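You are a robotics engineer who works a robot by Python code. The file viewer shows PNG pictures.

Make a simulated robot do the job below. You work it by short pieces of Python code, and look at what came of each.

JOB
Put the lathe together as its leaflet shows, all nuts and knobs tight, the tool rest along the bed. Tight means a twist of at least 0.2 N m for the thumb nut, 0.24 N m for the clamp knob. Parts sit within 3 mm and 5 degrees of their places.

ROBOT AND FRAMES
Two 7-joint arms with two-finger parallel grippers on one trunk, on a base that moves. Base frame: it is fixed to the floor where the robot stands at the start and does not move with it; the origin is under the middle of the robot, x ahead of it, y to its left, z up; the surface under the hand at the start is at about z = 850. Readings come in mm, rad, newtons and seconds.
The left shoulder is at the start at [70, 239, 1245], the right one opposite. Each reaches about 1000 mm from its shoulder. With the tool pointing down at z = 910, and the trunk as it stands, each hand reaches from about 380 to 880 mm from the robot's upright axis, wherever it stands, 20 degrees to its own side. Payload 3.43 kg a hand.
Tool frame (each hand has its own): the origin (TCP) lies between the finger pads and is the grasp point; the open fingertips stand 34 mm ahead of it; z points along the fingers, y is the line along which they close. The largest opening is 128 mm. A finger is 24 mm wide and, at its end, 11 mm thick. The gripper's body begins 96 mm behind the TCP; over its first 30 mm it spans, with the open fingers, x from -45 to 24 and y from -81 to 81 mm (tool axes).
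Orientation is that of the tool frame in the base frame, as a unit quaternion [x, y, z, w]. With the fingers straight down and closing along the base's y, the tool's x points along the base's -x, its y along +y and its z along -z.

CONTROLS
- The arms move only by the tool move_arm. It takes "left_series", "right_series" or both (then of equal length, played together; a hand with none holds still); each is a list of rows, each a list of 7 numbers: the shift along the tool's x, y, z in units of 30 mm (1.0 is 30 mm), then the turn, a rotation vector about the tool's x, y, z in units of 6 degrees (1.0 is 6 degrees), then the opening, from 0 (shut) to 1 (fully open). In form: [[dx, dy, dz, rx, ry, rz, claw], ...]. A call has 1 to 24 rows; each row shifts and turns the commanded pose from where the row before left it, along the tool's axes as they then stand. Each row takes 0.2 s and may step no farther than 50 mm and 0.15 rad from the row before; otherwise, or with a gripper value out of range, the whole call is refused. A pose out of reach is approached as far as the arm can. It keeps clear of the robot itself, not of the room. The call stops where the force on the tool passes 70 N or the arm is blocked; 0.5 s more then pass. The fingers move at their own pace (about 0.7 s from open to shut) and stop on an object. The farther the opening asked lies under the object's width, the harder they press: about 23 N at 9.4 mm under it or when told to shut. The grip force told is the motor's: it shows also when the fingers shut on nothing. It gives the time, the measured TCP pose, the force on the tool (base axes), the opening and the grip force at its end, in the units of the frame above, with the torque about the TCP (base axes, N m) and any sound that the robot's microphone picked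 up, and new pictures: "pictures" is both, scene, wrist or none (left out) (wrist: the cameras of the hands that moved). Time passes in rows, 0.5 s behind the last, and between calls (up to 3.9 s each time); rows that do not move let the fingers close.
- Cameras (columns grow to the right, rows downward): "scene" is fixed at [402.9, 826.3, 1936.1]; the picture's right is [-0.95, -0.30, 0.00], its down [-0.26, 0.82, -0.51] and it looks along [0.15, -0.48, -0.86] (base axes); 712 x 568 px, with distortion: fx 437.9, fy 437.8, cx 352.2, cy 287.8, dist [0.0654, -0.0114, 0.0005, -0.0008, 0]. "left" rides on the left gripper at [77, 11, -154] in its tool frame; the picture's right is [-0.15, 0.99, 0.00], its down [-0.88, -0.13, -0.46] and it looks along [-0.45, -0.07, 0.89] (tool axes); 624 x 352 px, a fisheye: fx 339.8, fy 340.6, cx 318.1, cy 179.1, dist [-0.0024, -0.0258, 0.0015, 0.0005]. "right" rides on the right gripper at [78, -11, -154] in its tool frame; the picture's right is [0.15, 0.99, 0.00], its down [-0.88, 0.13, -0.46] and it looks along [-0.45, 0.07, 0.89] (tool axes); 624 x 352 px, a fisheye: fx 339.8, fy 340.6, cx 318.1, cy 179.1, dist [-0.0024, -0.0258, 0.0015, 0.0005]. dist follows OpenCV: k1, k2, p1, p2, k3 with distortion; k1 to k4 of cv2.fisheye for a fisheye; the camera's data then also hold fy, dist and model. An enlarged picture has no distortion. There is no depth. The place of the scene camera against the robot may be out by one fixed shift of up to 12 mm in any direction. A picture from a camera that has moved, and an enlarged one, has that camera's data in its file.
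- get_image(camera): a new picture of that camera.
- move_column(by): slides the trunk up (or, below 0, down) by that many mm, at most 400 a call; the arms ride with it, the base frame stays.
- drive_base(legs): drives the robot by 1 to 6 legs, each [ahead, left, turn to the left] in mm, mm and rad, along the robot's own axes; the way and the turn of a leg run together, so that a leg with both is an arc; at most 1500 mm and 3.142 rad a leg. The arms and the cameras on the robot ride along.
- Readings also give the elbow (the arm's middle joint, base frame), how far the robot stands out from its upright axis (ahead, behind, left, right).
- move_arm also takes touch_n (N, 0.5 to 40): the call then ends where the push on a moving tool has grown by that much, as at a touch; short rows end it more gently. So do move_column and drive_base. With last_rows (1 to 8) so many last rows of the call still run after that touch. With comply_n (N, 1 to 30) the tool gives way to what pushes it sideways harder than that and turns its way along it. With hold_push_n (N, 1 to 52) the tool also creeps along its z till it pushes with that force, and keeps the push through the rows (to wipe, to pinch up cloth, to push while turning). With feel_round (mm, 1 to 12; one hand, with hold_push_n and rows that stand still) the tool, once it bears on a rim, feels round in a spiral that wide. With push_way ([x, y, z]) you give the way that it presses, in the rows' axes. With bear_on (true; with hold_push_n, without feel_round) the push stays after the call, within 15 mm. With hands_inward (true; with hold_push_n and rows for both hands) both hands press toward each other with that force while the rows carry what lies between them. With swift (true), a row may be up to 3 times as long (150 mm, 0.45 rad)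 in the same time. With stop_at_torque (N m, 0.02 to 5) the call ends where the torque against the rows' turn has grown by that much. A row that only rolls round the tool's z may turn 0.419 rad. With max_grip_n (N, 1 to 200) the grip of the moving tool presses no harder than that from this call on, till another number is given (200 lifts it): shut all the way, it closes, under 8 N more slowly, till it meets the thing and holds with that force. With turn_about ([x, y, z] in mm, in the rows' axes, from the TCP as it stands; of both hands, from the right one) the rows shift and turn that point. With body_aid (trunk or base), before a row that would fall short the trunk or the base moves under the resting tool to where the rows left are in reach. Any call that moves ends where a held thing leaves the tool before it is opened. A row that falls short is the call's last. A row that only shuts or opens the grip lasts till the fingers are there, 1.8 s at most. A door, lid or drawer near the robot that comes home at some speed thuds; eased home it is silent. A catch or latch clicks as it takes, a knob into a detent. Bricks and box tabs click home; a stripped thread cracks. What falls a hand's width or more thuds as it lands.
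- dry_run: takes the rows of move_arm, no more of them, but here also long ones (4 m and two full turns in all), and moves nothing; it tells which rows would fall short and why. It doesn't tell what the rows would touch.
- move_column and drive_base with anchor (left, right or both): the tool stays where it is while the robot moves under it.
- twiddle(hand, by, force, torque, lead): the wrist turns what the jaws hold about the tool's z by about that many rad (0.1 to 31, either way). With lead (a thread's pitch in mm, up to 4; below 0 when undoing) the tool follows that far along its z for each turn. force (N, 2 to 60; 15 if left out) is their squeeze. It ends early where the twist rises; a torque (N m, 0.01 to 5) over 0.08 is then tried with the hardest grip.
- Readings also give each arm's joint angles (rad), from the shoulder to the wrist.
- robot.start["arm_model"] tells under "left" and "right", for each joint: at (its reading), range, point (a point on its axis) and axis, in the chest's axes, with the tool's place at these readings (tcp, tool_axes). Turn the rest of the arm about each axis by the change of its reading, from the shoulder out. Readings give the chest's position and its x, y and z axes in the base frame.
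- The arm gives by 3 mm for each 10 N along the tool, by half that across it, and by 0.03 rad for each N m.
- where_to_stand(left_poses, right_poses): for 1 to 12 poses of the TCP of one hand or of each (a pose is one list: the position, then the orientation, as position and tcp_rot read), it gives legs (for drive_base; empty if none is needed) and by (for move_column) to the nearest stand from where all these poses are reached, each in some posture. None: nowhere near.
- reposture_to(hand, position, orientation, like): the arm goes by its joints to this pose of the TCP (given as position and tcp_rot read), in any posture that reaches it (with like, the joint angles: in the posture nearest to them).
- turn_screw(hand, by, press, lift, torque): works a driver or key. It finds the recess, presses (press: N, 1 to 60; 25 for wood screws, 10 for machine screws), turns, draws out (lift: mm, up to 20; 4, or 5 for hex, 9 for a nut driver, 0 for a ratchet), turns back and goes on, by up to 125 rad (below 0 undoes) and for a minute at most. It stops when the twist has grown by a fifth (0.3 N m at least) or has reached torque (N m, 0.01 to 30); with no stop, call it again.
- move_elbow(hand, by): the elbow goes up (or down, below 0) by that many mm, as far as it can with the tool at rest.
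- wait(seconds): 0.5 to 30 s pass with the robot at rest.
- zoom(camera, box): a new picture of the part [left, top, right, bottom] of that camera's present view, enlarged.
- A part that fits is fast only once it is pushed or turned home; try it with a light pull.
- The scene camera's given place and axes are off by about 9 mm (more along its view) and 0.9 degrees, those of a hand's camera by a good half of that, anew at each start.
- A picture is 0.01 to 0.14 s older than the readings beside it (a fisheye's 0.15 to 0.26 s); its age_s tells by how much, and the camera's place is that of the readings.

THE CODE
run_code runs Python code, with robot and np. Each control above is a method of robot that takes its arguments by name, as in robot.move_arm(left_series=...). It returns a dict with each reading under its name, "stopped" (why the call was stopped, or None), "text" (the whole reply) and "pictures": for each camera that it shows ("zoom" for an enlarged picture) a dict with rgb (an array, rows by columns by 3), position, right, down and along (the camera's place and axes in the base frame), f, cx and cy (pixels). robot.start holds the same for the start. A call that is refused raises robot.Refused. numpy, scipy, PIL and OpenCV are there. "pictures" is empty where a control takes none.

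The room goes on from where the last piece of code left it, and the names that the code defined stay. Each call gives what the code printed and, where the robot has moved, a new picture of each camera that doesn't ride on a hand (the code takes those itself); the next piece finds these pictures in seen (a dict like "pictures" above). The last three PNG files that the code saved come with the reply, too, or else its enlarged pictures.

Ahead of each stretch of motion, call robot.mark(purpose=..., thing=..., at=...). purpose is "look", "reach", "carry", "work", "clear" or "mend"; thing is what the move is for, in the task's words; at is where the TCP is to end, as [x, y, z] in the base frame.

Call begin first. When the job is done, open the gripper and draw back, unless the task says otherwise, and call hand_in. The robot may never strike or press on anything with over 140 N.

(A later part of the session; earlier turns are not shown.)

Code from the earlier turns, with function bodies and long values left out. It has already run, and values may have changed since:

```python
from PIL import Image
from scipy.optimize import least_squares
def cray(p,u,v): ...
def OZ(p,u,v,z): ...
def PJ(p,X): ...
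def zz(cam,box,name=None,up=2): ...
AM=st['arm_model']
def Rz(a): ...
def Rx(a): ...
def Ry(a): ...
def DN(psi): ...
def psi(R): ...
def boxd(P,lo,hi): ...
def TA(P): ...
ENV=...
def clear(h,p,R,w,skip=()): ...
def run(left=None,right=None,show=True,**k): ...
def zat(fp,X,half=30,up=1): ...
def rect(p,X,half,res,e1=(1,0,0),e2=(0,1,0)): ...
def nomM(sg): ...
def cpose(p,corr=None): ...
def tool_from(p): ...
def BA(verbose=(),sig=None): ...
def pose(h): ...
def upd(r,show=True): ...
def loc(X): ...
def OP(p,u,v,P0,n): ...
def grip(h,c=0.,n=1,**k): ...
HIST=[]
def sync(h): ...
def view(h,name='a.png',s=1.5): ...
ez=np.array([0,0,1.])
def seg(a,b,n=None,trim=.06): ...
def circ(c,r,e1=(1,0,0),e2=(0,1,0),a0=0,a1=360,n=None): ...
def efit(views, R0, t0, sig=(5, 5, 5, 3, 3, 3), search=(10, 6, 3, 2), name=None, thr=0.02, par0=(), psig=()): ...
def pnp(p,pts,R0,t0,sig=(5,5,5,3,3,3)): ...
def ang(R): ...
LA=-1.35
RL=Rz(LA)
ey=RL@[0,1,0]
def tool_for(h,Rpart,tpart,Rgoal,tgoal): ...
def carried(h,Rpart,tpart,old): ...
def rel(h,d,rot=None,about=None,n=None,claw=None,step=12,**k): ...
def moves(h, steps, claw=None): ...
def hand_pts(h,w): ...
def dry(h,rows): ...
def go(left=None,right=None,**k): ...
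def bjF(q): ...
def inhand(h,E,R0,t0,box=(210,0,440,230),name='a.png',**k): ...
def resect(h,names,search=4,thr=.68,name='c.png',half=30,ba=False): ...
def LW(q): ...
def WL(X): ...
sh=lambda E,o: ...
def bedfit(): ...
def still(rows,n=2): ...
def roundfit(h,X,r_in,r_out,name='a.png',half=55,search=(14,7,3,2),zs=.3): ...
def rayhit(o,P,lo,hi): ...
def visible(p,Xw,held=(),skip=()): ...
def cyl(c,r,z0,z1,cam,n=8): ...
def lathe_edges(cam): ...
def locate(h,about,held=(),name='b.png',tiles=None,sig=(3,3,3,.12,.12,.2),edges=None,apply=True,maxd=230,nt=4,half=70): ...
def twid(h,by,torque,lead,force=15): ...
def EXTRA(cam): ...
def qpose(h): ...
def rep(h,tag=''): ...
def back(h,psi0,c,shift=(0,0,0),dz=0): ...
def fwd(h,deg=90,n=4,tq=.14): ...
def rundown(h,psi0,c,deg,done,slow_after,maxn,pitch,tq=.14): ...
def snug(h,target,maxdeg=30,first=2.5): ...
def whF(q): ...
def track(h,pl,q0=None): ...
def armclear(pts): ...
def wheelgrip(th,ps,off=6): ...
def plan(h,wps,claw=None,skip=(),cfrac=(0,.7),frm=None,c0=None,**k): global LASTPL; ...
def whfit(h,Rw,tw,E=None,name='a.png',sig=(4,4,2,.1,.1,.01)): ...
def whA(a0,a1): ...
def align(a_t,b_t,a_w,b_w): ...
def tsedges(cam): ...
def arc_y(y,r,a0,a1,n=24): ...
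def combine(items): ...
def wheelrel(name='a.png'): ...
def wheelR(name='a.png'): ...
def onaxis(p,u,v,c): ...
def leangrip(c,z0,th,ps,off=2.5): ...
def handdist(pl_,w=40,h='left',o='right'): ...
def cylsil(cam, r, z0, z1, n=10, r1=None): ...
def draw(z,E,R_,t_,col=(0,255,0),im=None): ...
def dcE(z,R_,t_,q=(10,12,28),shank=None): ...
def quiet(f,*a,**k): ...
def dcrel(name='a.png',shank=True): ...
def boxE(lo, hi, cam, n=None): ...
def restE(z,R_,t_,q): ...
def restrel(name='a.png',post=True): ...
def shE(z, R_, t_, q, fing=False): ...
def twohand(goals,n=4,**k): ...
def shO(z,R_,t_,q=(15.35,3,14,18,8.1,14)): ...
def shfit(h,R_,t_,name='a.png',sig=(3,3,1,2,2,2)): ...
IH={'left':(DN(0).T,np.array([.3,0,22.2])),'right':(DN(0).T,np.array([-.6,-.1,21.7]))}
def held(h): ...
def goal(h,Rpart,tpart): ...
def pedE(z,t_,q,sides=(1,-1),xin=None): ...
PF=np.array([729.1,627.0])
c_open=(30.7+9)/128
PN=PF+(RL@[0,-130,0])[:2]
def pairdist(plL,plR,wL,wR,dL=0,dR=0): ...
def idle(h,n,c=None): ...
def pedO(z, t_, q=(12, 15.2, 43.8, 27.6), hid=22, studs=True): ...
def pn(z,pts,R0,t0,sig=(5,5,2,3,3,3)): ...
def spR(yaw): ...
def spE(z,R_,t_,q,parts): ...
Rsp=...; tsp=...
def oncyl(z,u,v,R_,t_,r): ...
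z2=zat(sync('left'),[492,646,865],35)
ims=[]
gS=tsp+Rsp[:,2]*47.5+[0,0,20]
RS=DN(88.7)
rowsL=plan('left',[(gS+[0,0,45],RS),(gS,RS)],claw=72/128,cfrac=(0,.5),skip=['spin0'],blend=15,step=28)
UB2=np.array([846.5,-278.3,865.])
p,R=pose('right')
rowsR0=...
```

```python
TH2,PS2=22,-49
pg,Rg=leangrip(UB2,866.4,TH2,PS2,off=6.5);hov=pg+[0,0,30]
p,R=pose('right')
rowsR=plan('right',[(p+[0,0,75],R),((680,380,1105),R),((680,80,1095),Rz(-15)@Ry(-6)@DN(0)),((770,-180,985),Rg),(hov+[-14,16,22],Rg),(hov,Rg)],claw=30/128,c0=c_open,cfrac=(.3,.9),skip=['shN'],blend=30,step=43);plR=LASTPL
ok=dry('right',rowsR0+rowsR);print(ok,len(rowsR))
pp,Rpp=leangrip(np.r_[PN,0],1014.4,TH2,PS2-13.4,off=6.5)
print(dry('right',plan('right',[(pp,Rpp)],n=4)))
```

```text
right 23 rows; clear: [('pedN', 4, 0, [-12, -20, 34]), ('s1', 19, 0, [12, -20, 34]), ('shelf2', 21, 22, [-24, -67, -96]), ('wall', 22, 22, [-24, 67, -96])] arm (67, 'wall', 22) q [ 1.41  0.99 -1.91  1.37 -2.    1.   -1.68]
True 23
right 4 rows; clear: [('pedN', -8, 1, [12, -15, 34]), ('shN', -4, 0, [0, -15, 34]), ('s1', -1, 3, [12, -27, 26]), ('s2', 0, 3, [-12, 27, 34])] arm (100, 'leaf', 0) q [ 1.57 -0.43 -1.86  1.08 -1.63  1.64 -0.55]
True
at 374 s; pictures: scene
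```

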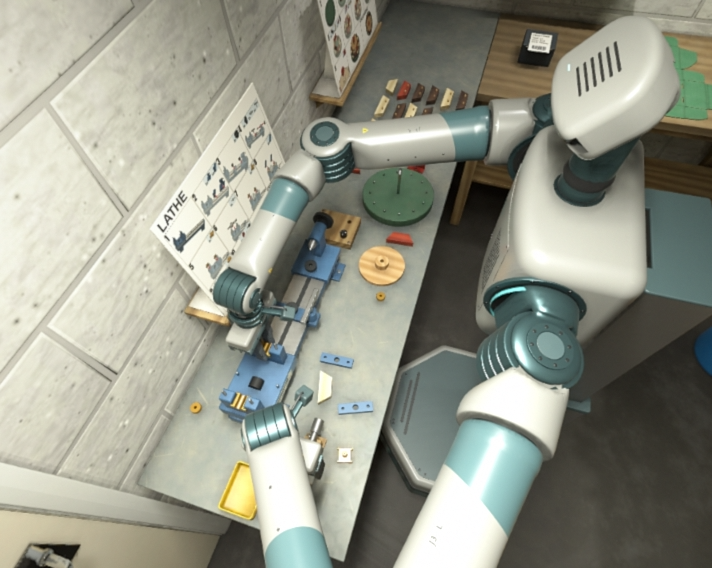

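```python
robot.mark(purpose='clear',thing='lower bearing shell (near pedestal)',at=[727,497,1097])
r=run(None,rowsR0,show=False)
robot.mark(purpose='reach',thing='spindle (left hand); upper bearing shell (right hand)',at=gS.round(1).tolist())
rowsL=plan('left',[(gS+[0,0,45],RS),(gS,RS)],claw=72/128,cfrac=(0,.5),skip=['spin0'],blend=15,n=9)
r=go(idle('left',13)+rowsL,rowsR)
view('left','a.png');view('right','b.png')
```

```text
left 9 rows; clear: [('tray', 26, 8, [-12, -48, 34]), ('table', 30, 8, [-12, 36, 34])] arm (124, 's3', 8) q [ 1.54  1.22 -2.22  2.18 -2.02  1.04 -0.5 ]
stop: None | t 380.6
  left [572.2  689.85 915.1 ] z [-0.0009, 0.0044, -1.0] psi 88.84 rd [-0.5  -0.35 -0.8 ] F [0.9, -0.5, -1.0] M [0.01, 0.02, 0.01] w 71.6 g 0.0 q [ 1.49  1.23 -2.17  2.18 -2.02  1.06 -0.51]
  right [ 839.66 -274.49  930.16] z [0.2452, -0.2857, -0.9264] psi -49.16 rd [0.24 1.09 0.44] F [0.8, -0.1, 0.5] M [-0.01, -0.02, 0.01] w 30.4 g 0.1 q [ 1.41  1.   -1.91  1.38 -2.01  1.   -1.66]
at 381 s; pictures: scene, a.png, b.png
```

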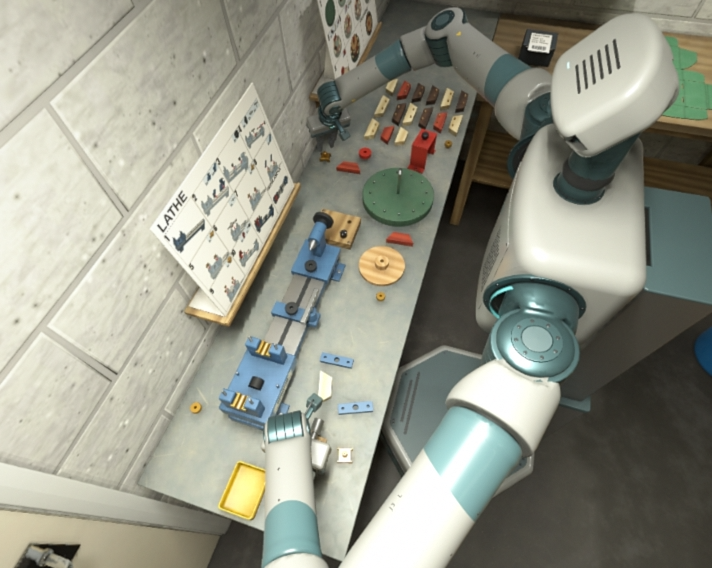

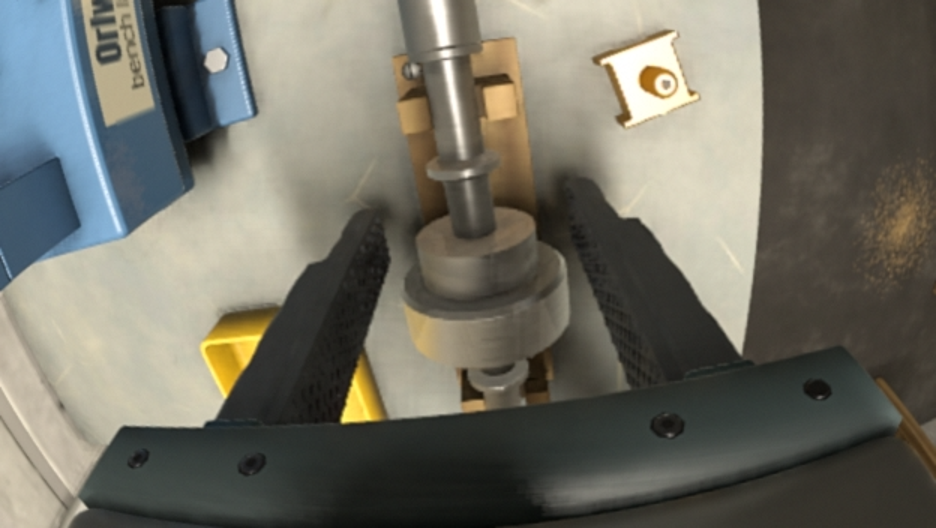

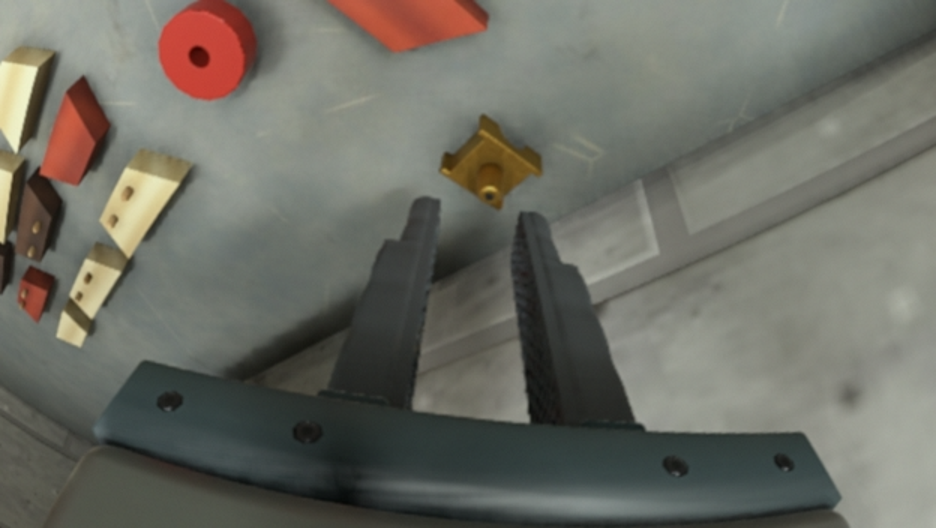

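```python
SPS=dict(nose=(12.5,-47,-23),j1=(8,-14,14),m=(8,27,40),p1=(22,47,59),p2=(32,65,81),tail=(8,128,152))
def arcs(cam,r,s,span=60,n=14):
    a=np.degrees(np.arctan2(cam[1],cam[0]));return circ((0,0,s),r,a0=a-span,a1=a+span,n=n)
def spM(z,R_,t_,parts=('nose','j1','m','p1','p2'),rings=((12.5,-18.1),(12.5,19.1),(12.5,21.6),(22,45.7),(32,83),(8,45.4),(22,61.5))):
    cam=R_.T@(cpose(z)[1]-t_);E=[]
    for k in parts:E+=cylsil(cam,*SPS[k],n=10)
    return E+[arcs(cam,r,s) for r,s in rings]
fl=sync('left');za=zat(fl,tsp+Rsp[:,2]*0,75);zb=zat(fl,tsp+Rsp[:,2]*55,75)
Rs1,ts1,_=efit([(z,spM(z,Rsp,tsp)) for z in(za,zb)],Rsp,tsp,sig=(3,3,3,.3,2,.01),search=(12,7,3,2),name='a.png',thr=.012)
p,R=pose('left');print(ts1,Rs1[:,2],'in tool: small pulley face',R.T@(ts1+Rs1[:,2]*45.5-p),'large pulley face',R.T@(ts1+Rs1[:,2]*61.5-p))
zu=zat(sync('right'),UB2,42);Image.fromarray(zu['rgb']).resize((936,936),Image.BICUBIC).save('b.png');zu['up']=1.5
```

```text
fit d [ 0.28  0.49  0.24  0.4  -0.05 -0.  ] par [] n 223 / 396 med 0.31 in1 0.81
[571.01 643.25 893.31] [0.02 1.   0.01] in tool: small pulley face [ 1.21  0.17 21.52] large pulley face [-14.79   0.15  21.49]
at 381 s; pictures: a.png, b.png
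```

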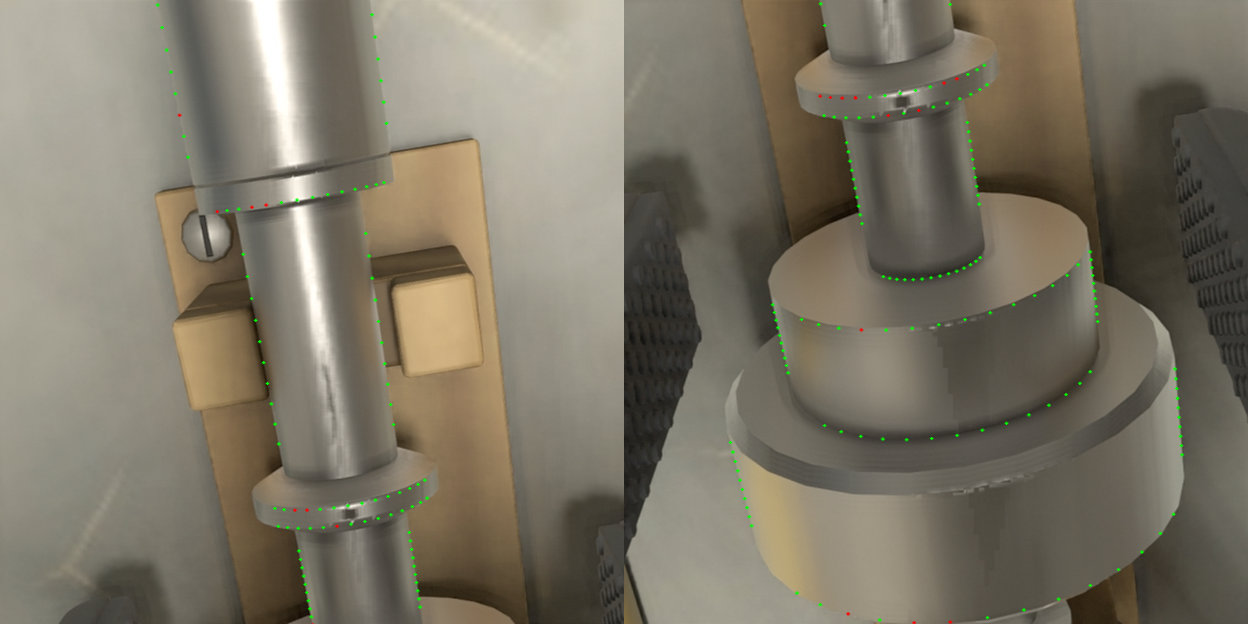

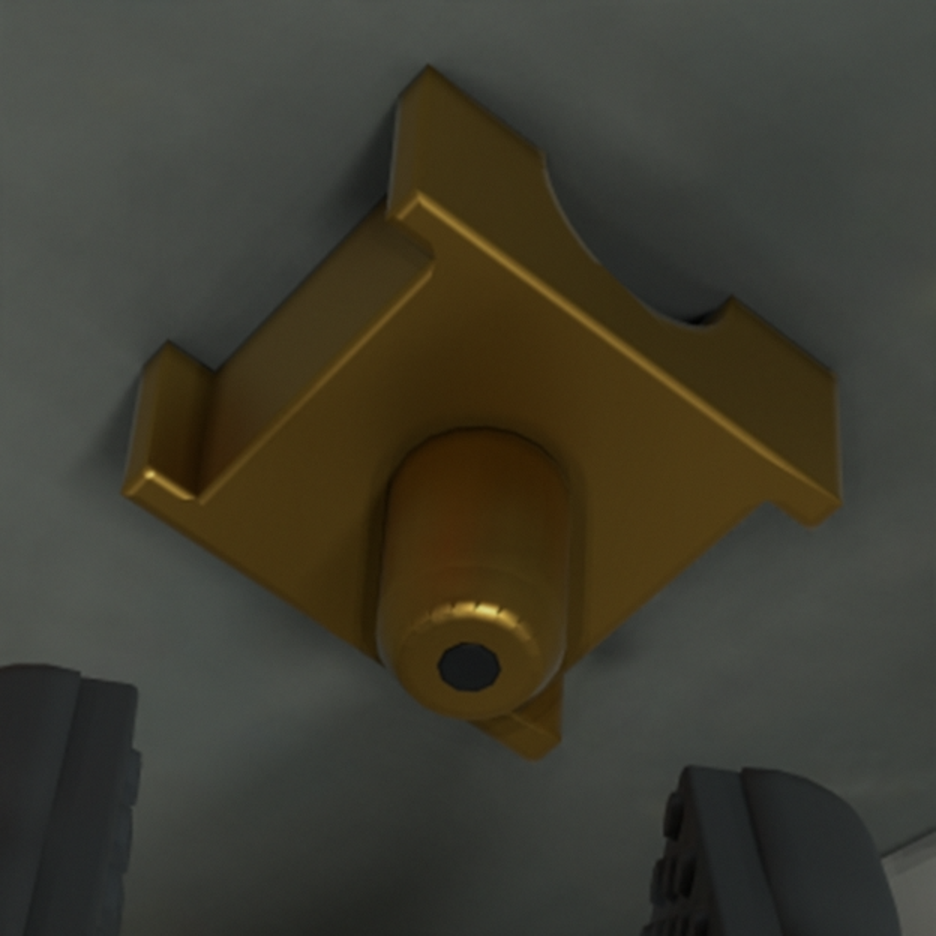

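```python
def f(x):
    cx,cy,cz,yaw,H,hc,wf,L=x;P=np.array([(-wf,L,0),(wf,L,0),(-wf,L,-H),(wf,L,-H),(-wf,-L,0),(-wf,-L,-H),(-wf,-L+2.9,-H),(wf,-L,0),(0,0,hc)])
    uv=np.array([(419,194),(843,502),(429,64),(834,372),(120,492),(145,369),(168,340),(538,763),(469,667)])
    return np.r_[(PJ(zu,P@Rz(yaw).T+[cx,cy,cz])-uv).ravel()/2,(wf-17.9)/.1,(L-15.35)/.1,(cz-H-851)/1.5]
s=least_squares(f,[846,-278,865,12,14,13,17.9,15.35]);print(s.x,s.fun.round(1))
c=s.x[:3];
for u,v in((386,520),(571,520)):
    t,d=cray(zu,u,v);n=np.cross(d,ez);n/=np.linalg.norm(n);print('r',(t-c)@n)
p,R=pose('right');print(R.T@(c-p))
```

```text
[ 849.11 -279.5   862.61   10.13   13.82   16.59   17.84   15.29] [-1.  -1.7 -0.2  0.3 -0.5  0.3  1.3  0.5  1.4  1.4 -0.5 -0.9  0.5  0.2 -1.5  0.1  0.6  0.  -0.6 -0.6 -1.5]
r 6.015785975672353
r -5.949128439586799
[16.19  3.97 66.33]
at 381 s; pictures: none, as the robot has not moved
```

```python
UB2=np.array([848.6,-279.0,863.3]);yU2=10.1
pg,Rg=leangrip(UB2,866.3,TH2,PS2,off=6.5)
robot.mark(purpose='reach',thing='upper bearing shell (right hand); spindle (left hand)',at=pg.round(1).tolist())
rowsR=plan('right',[(pg,Rg)],claw=24/128,skip=['table'],n=4)
r=go([[0,0,0,0,0,0,c] for c in np.linspace(66,50,5)/128],still(rowsR,1))
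zu=zat(sync('right'),UB2+[0,0,6],50);Image.fromarray(zu['rgb']).resize((936,936),Image.BICUBIC).save('b.png');zu['up']=1.5
p,R=pose('right');print(R.T@(UB2-p),R.T@(UB2+[0,0,16.5]-p),PJ(zu,[UB2,UB2+[0,0,16.5]]))
```

```text
right 4 rows; clear: [('wall', 20, 3, [-24, 67, -96]), ('shelf2', 21, 0, [-24, -67, -96])] arm (65, 'wall', 3) q [ 1.36  0.96 -1.91  1.32 -2.01  0.96 -1.67]
stop: None | t 382.3
  left [571.67 690.64 913.81] z [-0.0048, 0.0051, -1.0] psi 88.79 rd [-0.17 -1.14  0.29] F [0.1, -0.3, -0.1] M [-0.03, -0.02, 0.03] w 49.6 g 0.0 q [ 1.49  1.23 -2.17  2.18 -2.02  1.06 -0.51]
  right [ 842.88 -270.72  902.98] z [0.243, -0.2851, -0.9272] psi -49.16 rd [-0.08 -0.78  0.92] F [0.1, 0.6, 0.1] M [0.0, -0.02, -0.03] w 24.0 g 0.1 q [ 1.36  0.96 -1.91  1.32 -2.02  0.96 -1.66]
[ 5.6  -0.98 40.54] [-0.59 -1.02 25.24] [[477.79 415.96]
 [462.94 591.38]]
at 382 s; pictures: scene, b.png
```

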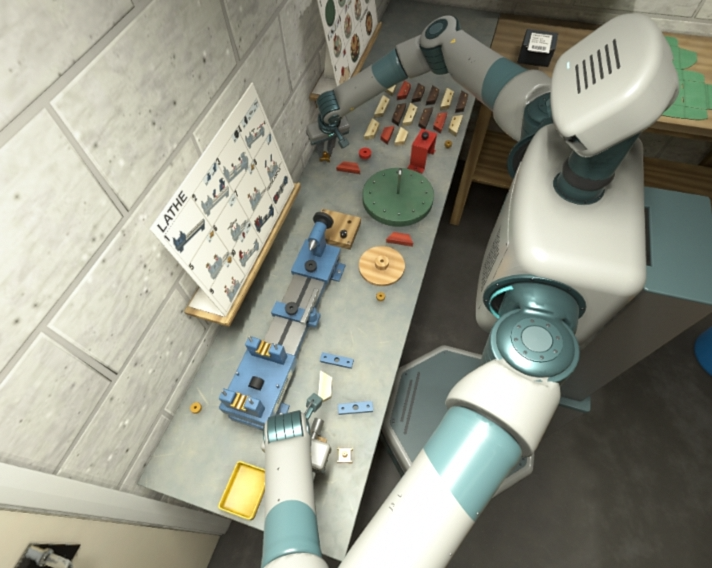

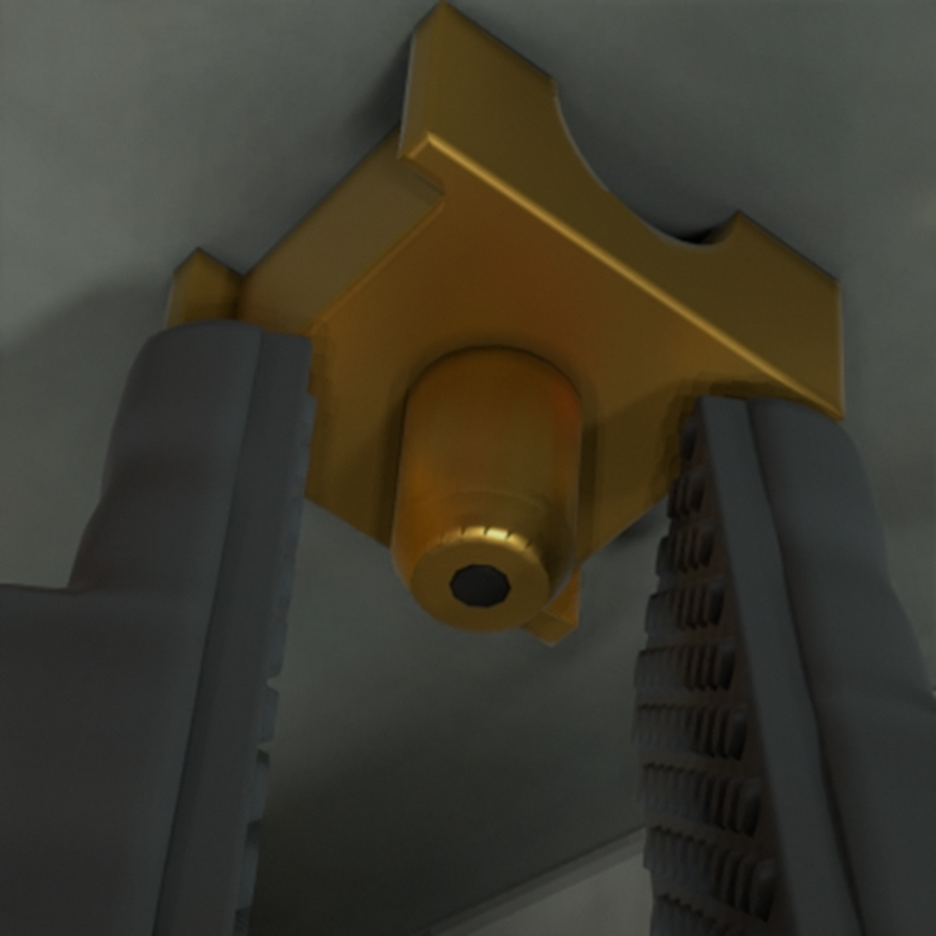

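```python
UW,UL,UH,UC=17.9,15.35,13.85,16.6
pts=[((-UW,UL,0),428,133),((UW,UL,0),846,419),((-UW,UL,-UH),443,1),((UW,UL,-UH),839,278),((-UW,-UL,-UH),175,273),((-UW,-UL+2.9,-UH),197,247),((UW,-UL,0),556,650),((0,0,UC),480,585)]
Ru,tu=pn(zu,pts,Rz(yU2),UB2,sig=(5,5,3,.3,.3,3));p,R=pose('right');print(tu,ang(Ru),R.T@(tu-p))
gap=(p+R@[12,0,34])[2]-tu[2];print('corner above shell top',gap)
dz=float(np.clip(2.3-gap,-2.5,0));dy=(R.T@(tu-p))[1]
robot.mark(purpose='reach',thing='spindle (left hand); upper bearing shell (right hand)',at=(p+[0,0,dz]).round(1).tolist())
r=go(idle('left',1)+idle('left',2,0.),moves('right',[np.array([0,0,dz])+R[:,1]*dy],claw=19/128)+idle('right',2,0.))
```

```text
rms px 1.9503956898315147
[ 849.24 -278.01  862.91] [ 0.   -0.02 10.15] [ 6.05  0.16 40.78]
corner above shell top 4.056405379015587
stop: None | t 383.2
  left [571.85 688.43 915.64] z [0.0039, 0.0015, -1.0] psi 88.98 rd [-0.35  1.17 -1.44] F [0.8, -1.1, -1.0] M [-0.03, 0.02, -0.02] w 43.2 g 23.4 q [ 1.49  1.24 -2.16  2.18 -2.03  1.05 -0.51]
  right [ 843.2  -271.13  903.96] z [0.2441, -0.2858, -0.9267] psi -49.18 rd [-0.5   0.13 -0.46] F [0.0, 0.0, 2.5] M [-0.01, 0.01, 0.02] w 10.9 g 23.3 q [ 1.36  0.96 -1.91  1.32 -2.02  0.96 -1.66]
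   left_mean force: [1.0, -1.51, -0.46] / right_mean force: [0.25, -0.93, 3.02]
at 383 s; pictures: scene
```

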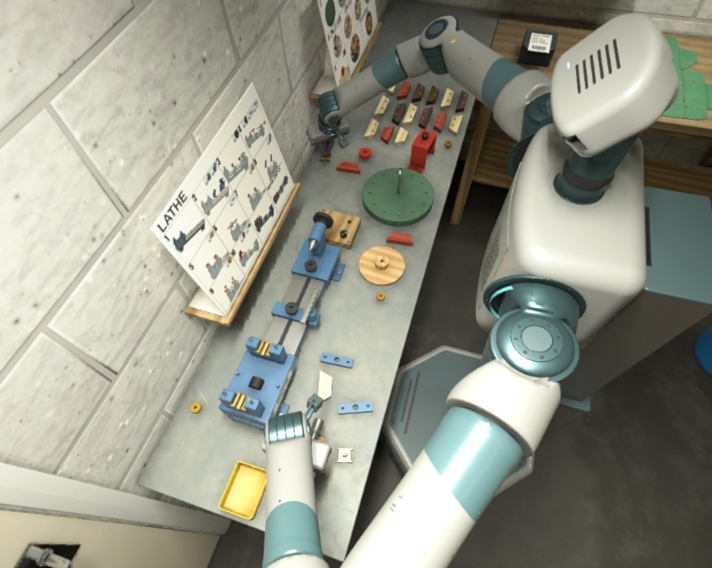

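```python
pl_,Rl_=pose('left');pr_,Rr_=pose('right')
IH['right']=(Rr_.T@Ru,np.array([6.05,0,39.0]))
IH['left']=(Rl_.T@Rs1,np.array([46.7,0,21.6]))
robot.mark(purpose='carry',thing='spindle (left hand); upper bearing shell (right hand)',at=(pl_+[0,0,50]).round(1).tolist())
rowsL=moves('left',[(0,0,3),(0,0,6),(0,0,10),(0,0,13),(0,0,12),(0,0,6)])
rowsR=plan('right',[(pr_+[-3,3,18],Rr_),(pr_+[-45,50,70],Rr_)],n=6,blend=10,skip=['table'])
r=go(still(rowsL,1),still(rowsR,1))
def spfit(h='left',name='a.png'):
    R_,t_=held(h);fl=sync(h);za=zat(fl,t_,75);zb=zat(fl,t_+R_[:,2]*55,75)
    R1,t1,_=efit([(z,spM(z,R_,t_)) for z in(za,zb)],R_,t_,sig=(3,3,3,3,2,.01),search=(16,9,4,2),name=name,thr=.012)
    p,R=pose(h);print('spindle',t1,R1[:,2].round(4).tolist(),'in tool',R.T@(t1-p),(R.T@R1[:,2]).round(4).tolist());return R1,t1
R1,t1=spfit()
```

```text
right 6 rows; clear: [('wall', 22, 0, [-24, 67, -96]), ('shelf2', 28, 0, [-24, -67, -107])] arm (67, 'wall', 0) q [ 1.48  1.07 -1.9   1.67 -2.08  1.17 -1.49]
stop: None | t 385.7
  left [573.03 691.24 965.14] z [-0.001, 0.0023, -1.0] psi 88.88 rd [-0.43 -2.04 -1.64] F [-0.1, 0.2, -7.2] M [-0.14, 0.02, 0.01] w 43.4 g 23.0 q [ 1.58  1.29 -2.11  2.25 -1.93  1.16 -0.56]
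  right [ 798.43 -221.51  972.74] z [0.242, -0.2848, -0.9276] psi -49.19 rd [-1.73 -0.49 -1.14] F [-0.3, -0.2, -0.5] M [0.04, 0.01, 0.02] w 10.9 g 23.3 q [ 1.47  1.07 -1.89  1.67 -2.09  1.17 -1.49]
fit d [ 0.02  1.12  0.35  0.97 -0.22 -0.  ] par [] n 217 / 396 med 0.42 in1 0.85
spindle [572.12 644.96 942.32] [0.0195, 0.9995, 0.0236] in tool [46.34 -0.02 22.72] [-0.9998, 0.0001, -0.0213]
at 386 s; pictures: scene, a.png
```

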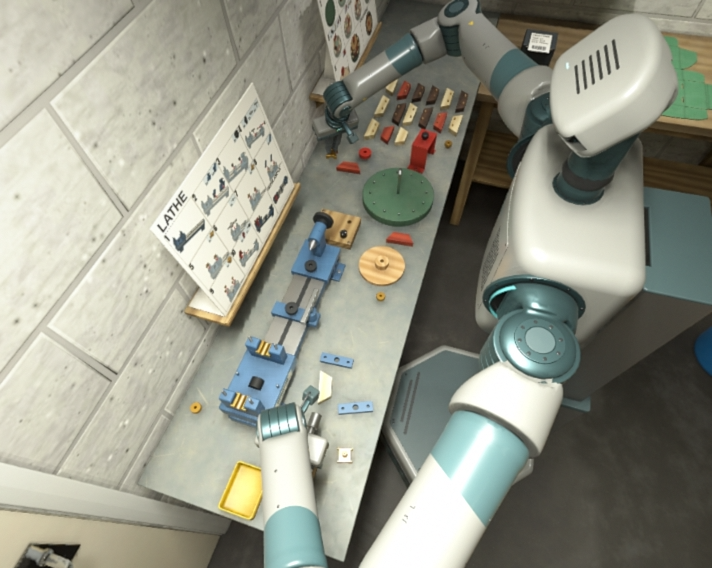

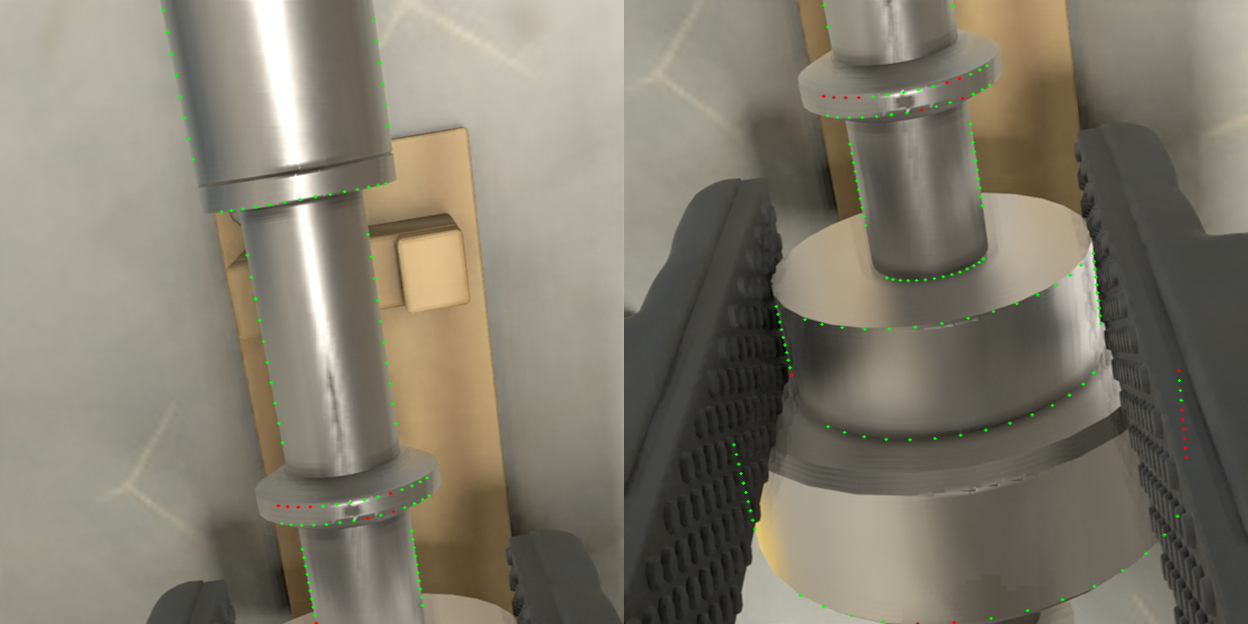

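```python
IH['left']=(IH['left'][0],np.array([46.5,0,21.9]))
p,R=pose('left');IH['left']=(np.array([[0,1,0],[0,0,1],[-1,0,0.]]).T@np.eye(3),IH['left'][1])
# spindle axes in the tool: z along -x of the tool, x along world x
Rw=spR(LA);Rt=DN(90+LA);IH['left']=(Rt.T@Rw,np.array([46.5,0,21.9]));print(IH['left'][0].round(2))
PN=np.array([726.2,497.0]);o=np.r_[PN,0]+ey*.6
pg,Rg=goal('left',Rw,o+[0,0,1017]);print(pg,psi(Rg))
rowsL=plan('left',[((580,660,1030),Rg),((610,pg[1]+8,1088),Rg),((pg[0],pg[1],1088),Rg),(pg,Rg)],blend=22,step=28,skip=['spin0']);plL=LASTPL
def partclear(h,pl,P,skip=()):
    best={}
    for i,(p,R) in enumerate(pl):
        W=TA((P[:,:3]@IH[h][0].T+IH[h][1])@R.T+p)
        for n,(lo,hi) in ENV.items():
            if n in skip:continue
            d=(boxd(W,lo,hi)-P[:,3]).min()
            if n not in best or d<best[n][0]:best[n]=(round(d),i)
    print(' part:',sorted(best.items(),key=lambda x:x[1][0])[:6])
Psp=np.array([[0,0,s,8] for s in range(-14,150,6)]+[[0,0,s,12.5] for s in(-45,-35,-25,20,110)]+[[r*np.cos(a),r*np.sin(a),s,0] for r,s in((22,45),(32,61),(32,84)) for a in np.linspace(0,6.28,24)])
partclear('left',plL,Psp,['pedN','pedF','spin0'])
pw,Rw_=np.array([668,110,1100.]),Rz(-11.5)@pose('right')[1]
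rowsR=plan('right',[((720,-100,1055),None),(pw,Rw_)],blend=30,n=len(rowsL)-2);plR=LASTPL
print(pairdist(plL,plR,43,11),dry('left',rowsL),dry('right',rowsR))
```

```text
[[-0.  0. -1.]
 [-1.  0.  0.]
 [ 0.  1.  0.]]
[ 727.31  544.09 1038.9 ] 88.65
left 14 rows; clear: [('shN', 23, 13, [12, -22, 34]), ('pedN', 26, 13, [12, 33, 34]), ('s2', 35, 12, [12, -33, 9]), ('s1', 35, 13, [12, 33, 0])] arm (100, 'leaf', 13) q [ 1.66  0.81 -1.94  1.94 -1.62  1.27 -0.47]
 part: [('shF', (6, 13)), ('shN', (6, 13)), ('s3', (16, 12)), ('s1', (17, 12)), ('s4', (21, 11)), ('roll', (23, 13))]
right 12 rows; clear: [('wheel', 31, 9, [12, 17, 34])] arm (119, 'wall', 0) q [ 1.6   0.56 -1.73  2.21 -1.79  1.79 -0.44]
[661, 619, 576, 525, 471, 410, 348, 297, 258, 223, 205, 201, 201, 202] True True
at 386 s; pictures: scene
```

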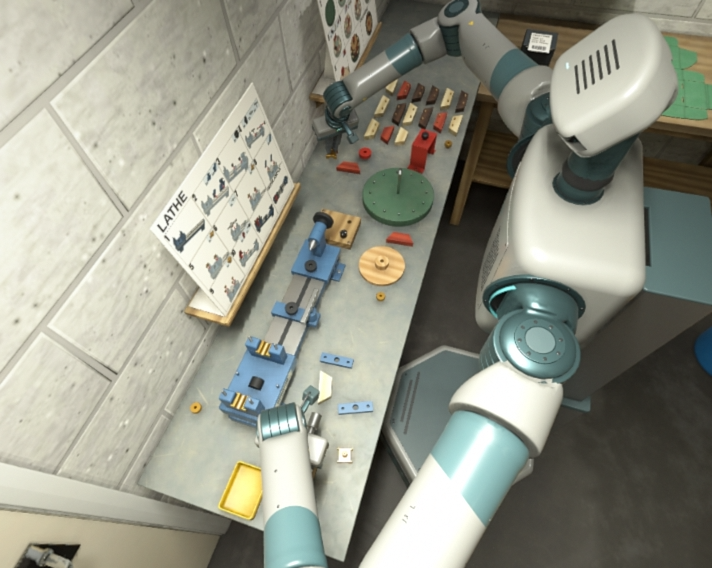

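```python
pw=np.array([668,110,1112.])
rowsR=plan('right',[((730,-120,1085),None),(pw,Rw_)],blend=30,n=len(rowsL))
robot.mark(purpose='carry',thing='spindle',at=pg.round(1).tolist())
r=go(still(rowsL,1),still(rowsR,1))
view('left','a.png')
fl=sync('left');z=zat(fl,np.r_[PN,1012],105);Image.fromarray(z['rgb']).resize((936,int(936*z['rgb'].shape[0]/z['rgb'].shape[1])),Image.BICUBIC).save('b.png')
```

```text
right 14 rows; clear: [] arm (117, 'wall', 0) q [ 1.63  0.56 -1.73  2.22 -1.76  1.79 -0.44]
stop: None | t 389.6
  left [ 725.46  543.6  1038.27] z [-0.0019, -0.0009, -1.0] psi 88.31 rd [ 1.04 -0.1   0.63] F [-0.3, 0.6, -8.3] M [-0.12, 0.0, -0.01] w 43.0 g 23.1 q [ 1.66  0.81 -1.93  1.96 -1.62  1.27 -0.46]
  right [ 665.34  109.88 1110.09] z [0.186, -0.3232, -0.9279] psi -60.39 rd [ 0.16 -2.08  0.91] F [0.6, 1.0, -0.8] M [0.05, 0.0, -0.01] w 10.9 g 23.2 q [ 1.69  0.56 -1.8   2.24 -1.75  1.72 -0.41]
at 390 s; pictures: scene, a.png, b.png
```

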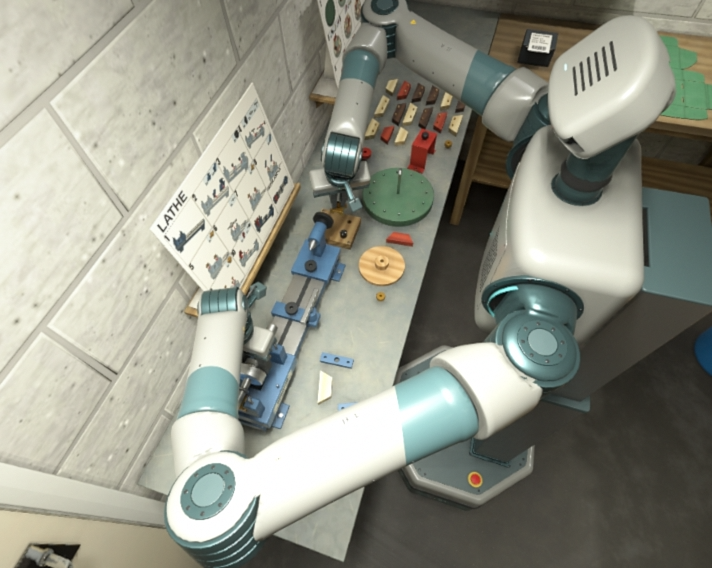

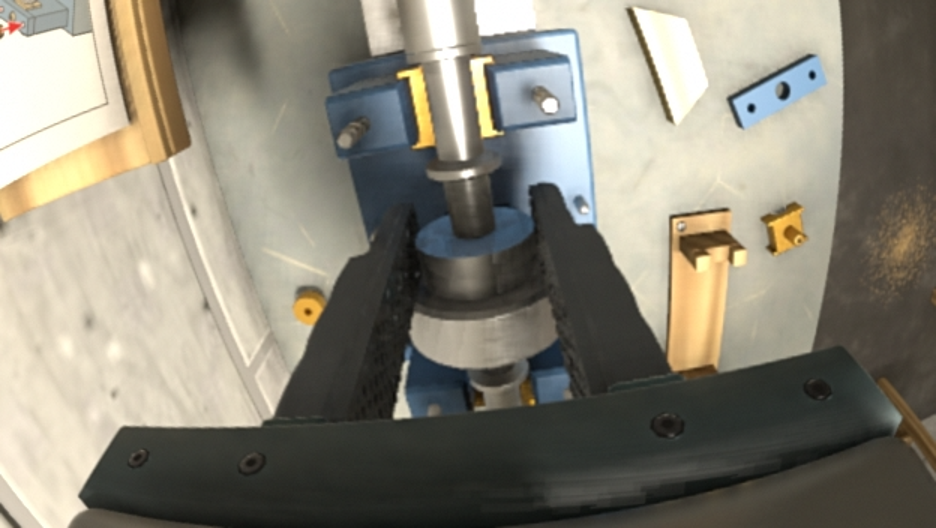

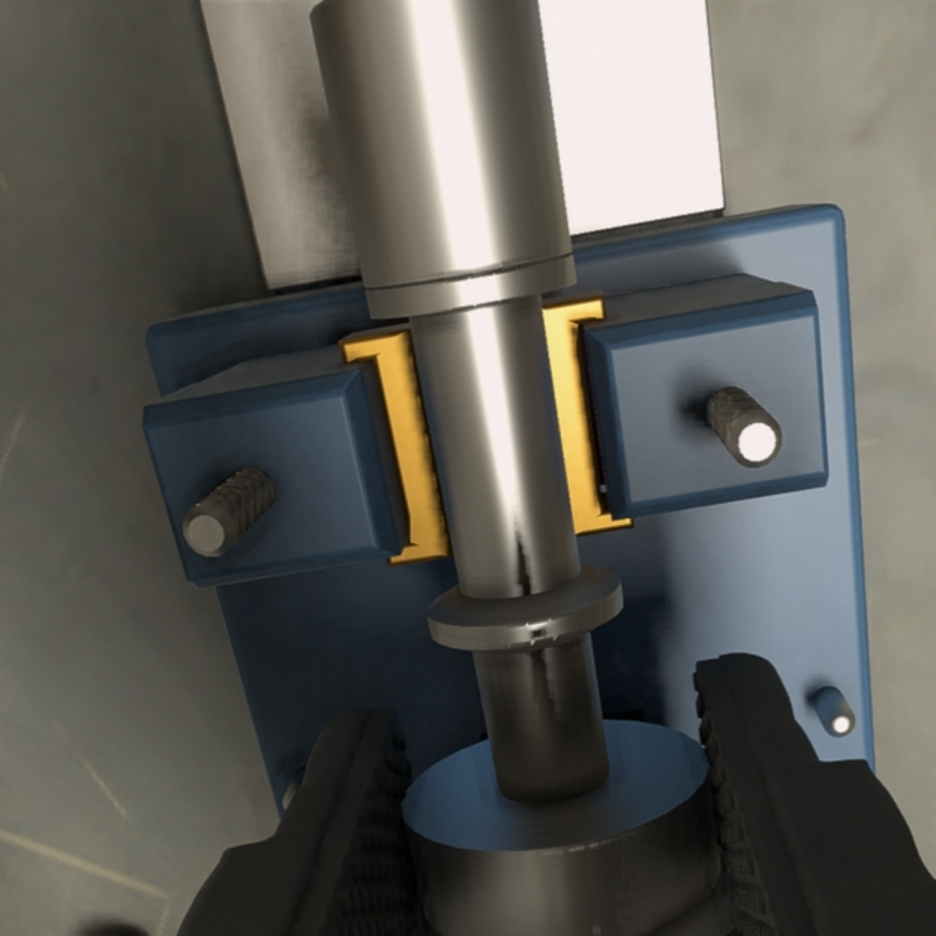

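```python
z['up']=1.5
Rh,th=pn(z,[((UW,-UL,0),341,340),((-UW,-UL,0),604,297),((UW,UL,0),389,564),((-UW,UL,0),634,526),((31,0,40.6),205,536),((-31,0,40.6),757,441)],RL,np.r_[PN,999.3],sig=(5,5,3,.3,.3,1))
print('shell',th,ang(Rh))
R_,t_=held('left');za=zat(fl,t_,75);zb=zat(fl,t_+R_[:,2]*55,75)
rings=((12.5,-18.1),(12.5,19.1),(12.5,21.6),(22,45.7),(8,45.4),(8,16.3))
R1,t1,_=efit([(za,spM(za,R_,t_,('nose','j1'),rings[:3]+rings[5:])),(zb,spM(zb,R_,t_,('m',),rings[1:5]+((22,61.5),(32,83))))],R_,t_,sig=(3,1,3,1,1,.01),search=(12,7,3,2),name='a.png',thr=.012)
c1=t1-R1[:,2]*.5;print('journal centre',c1,R1[:,2].round(4).tolist(),'rel',Rh.T@(c1-th),(Rh.T@R1[:,2]).round(4).tolist())
print(Rh.T@(oncyl(z,472,307,R1,t1,8)@R1.T+t1-th),Rh.T@(oncyl(z,522,597,R1,t1,8)@R1.T+t1-th))
zf=zat(fl,np.r_[PF,1005]+[0,-8,0],60);Image.fromarray(zf['rgb']).resize((936,int(936*zf['rgb'].shape[0]/zf['rgb'].shape[1])),Image.BICUBIC).save('b.png');zf['up']=936/zf['rgb'].shape[1]
```

```text
rms px 1.4353304118279966
shell [725.74 497.14 999.36] [ 0.19 -0.16 -1.31]
fit d [ 0.12  0.73  0.15  0.54 -0.18 -0.  ] par [] n 180 / 200 med 0.51 in1 0.82
journal centre [ 724.16  496.74 1015.69] [0.0263, 0.9996, 0.0085] rel [-1.52 -0.37 16.34] [0.0035, 1.0, 0.0051]
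[ -1.92 -17.64  24.24] [-1.82 16.73 24.42]
at 390 s; pictures: a.png, b.png
```

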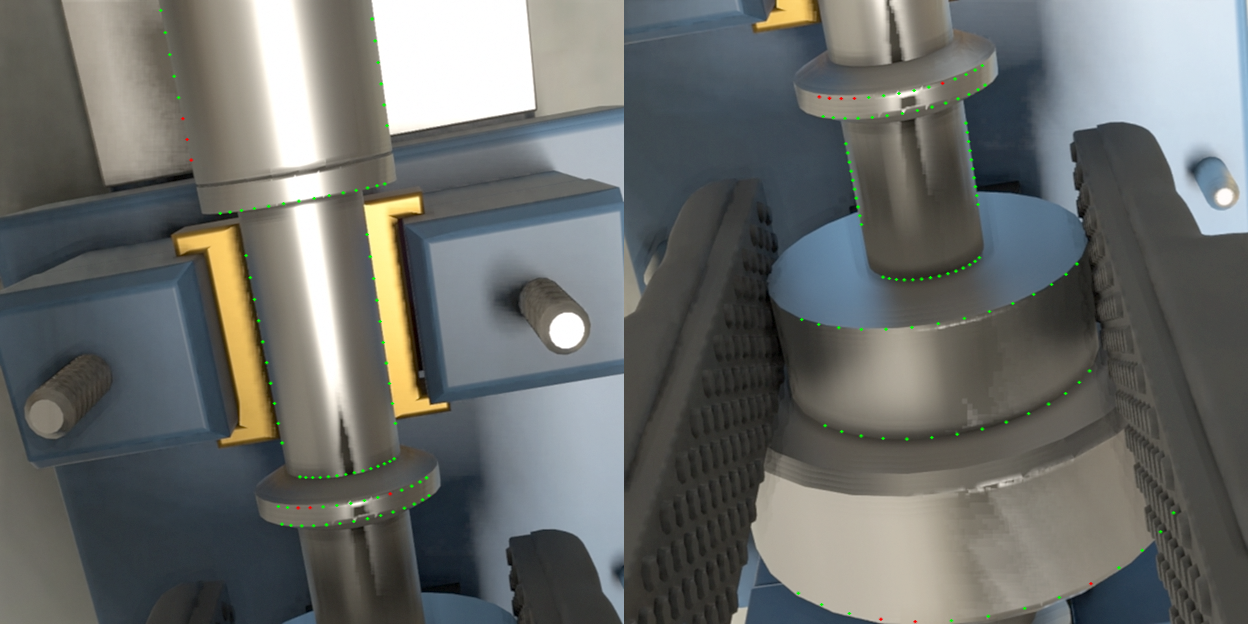

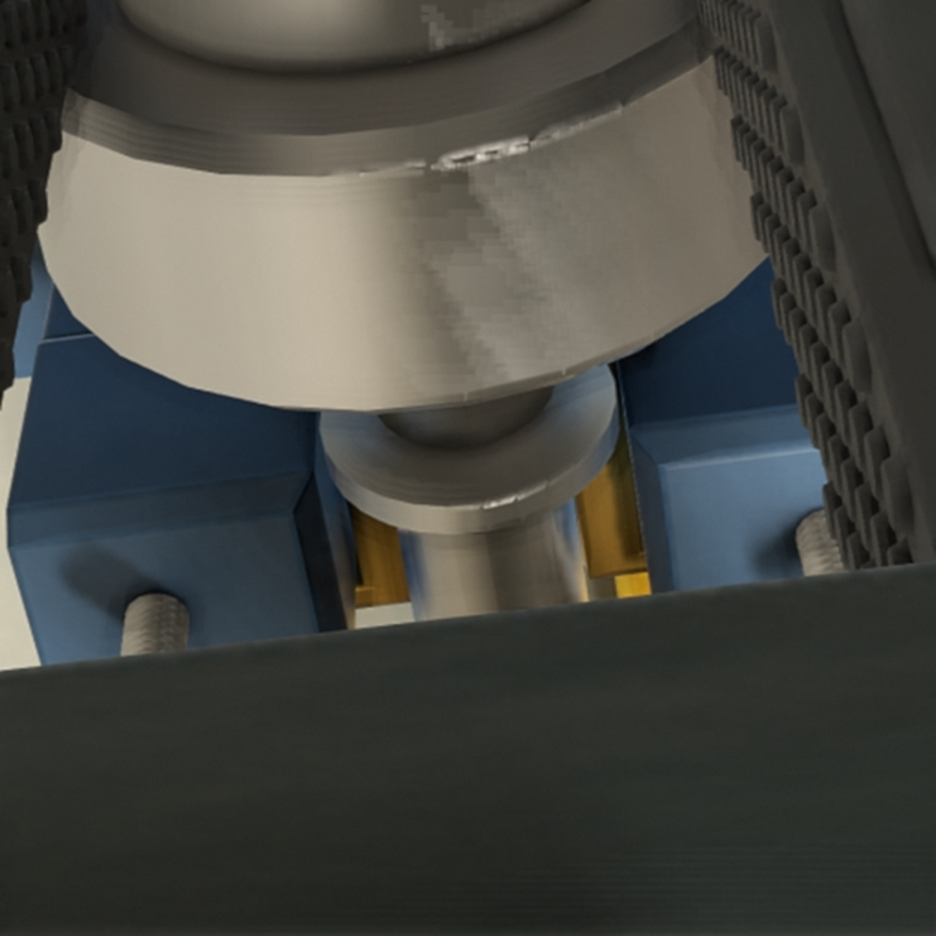

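```python
p,R=pose('left');d=RL@np.array([1.35,.4,0])
robot.mark(purpose='carry',thing='spindle',at=(p+d+[0,0,-16.5]).round(1).tolist())
r=go(moves('left',[d+[0,0,-2],(0,0,-3),(0,0,-3),(0,0,-3),(0,0,-2.5),(0,0,-2),(0,0,-1.5),(0,0,-1.5),(0,0,-1.5),(0,0,-1)]),None,touch_n=10)
fl=sync('left');z=zat(fl,np.r_[PN,1005],105);Image.fromarray(z['rgb']).resize((936,int(936*z['rgb'].shape[0]/z['rgb'].shape[1])),Image.BICUBIC).save('b.png');z['up']=1.5
zs=zz('scene',[205,325,305,425],'a.png',up=1.4)
```

```text
stop: None | t 391.8
  left [ 726.73  544.2  1019.25] z [0.0008, 0.0034, -1.0] psi 88.42 rd [ 0.27 -3.2   1.25] F [0.5, -0.3, -3.8] M [0.08, 0.0, 0.05] w 43.0 g 22.9 q [ 1.63  0.8  -1.94  1.94 -1.66  1.25 -0.45]
at 392 s; pictures: scene, b.png, a.png
```

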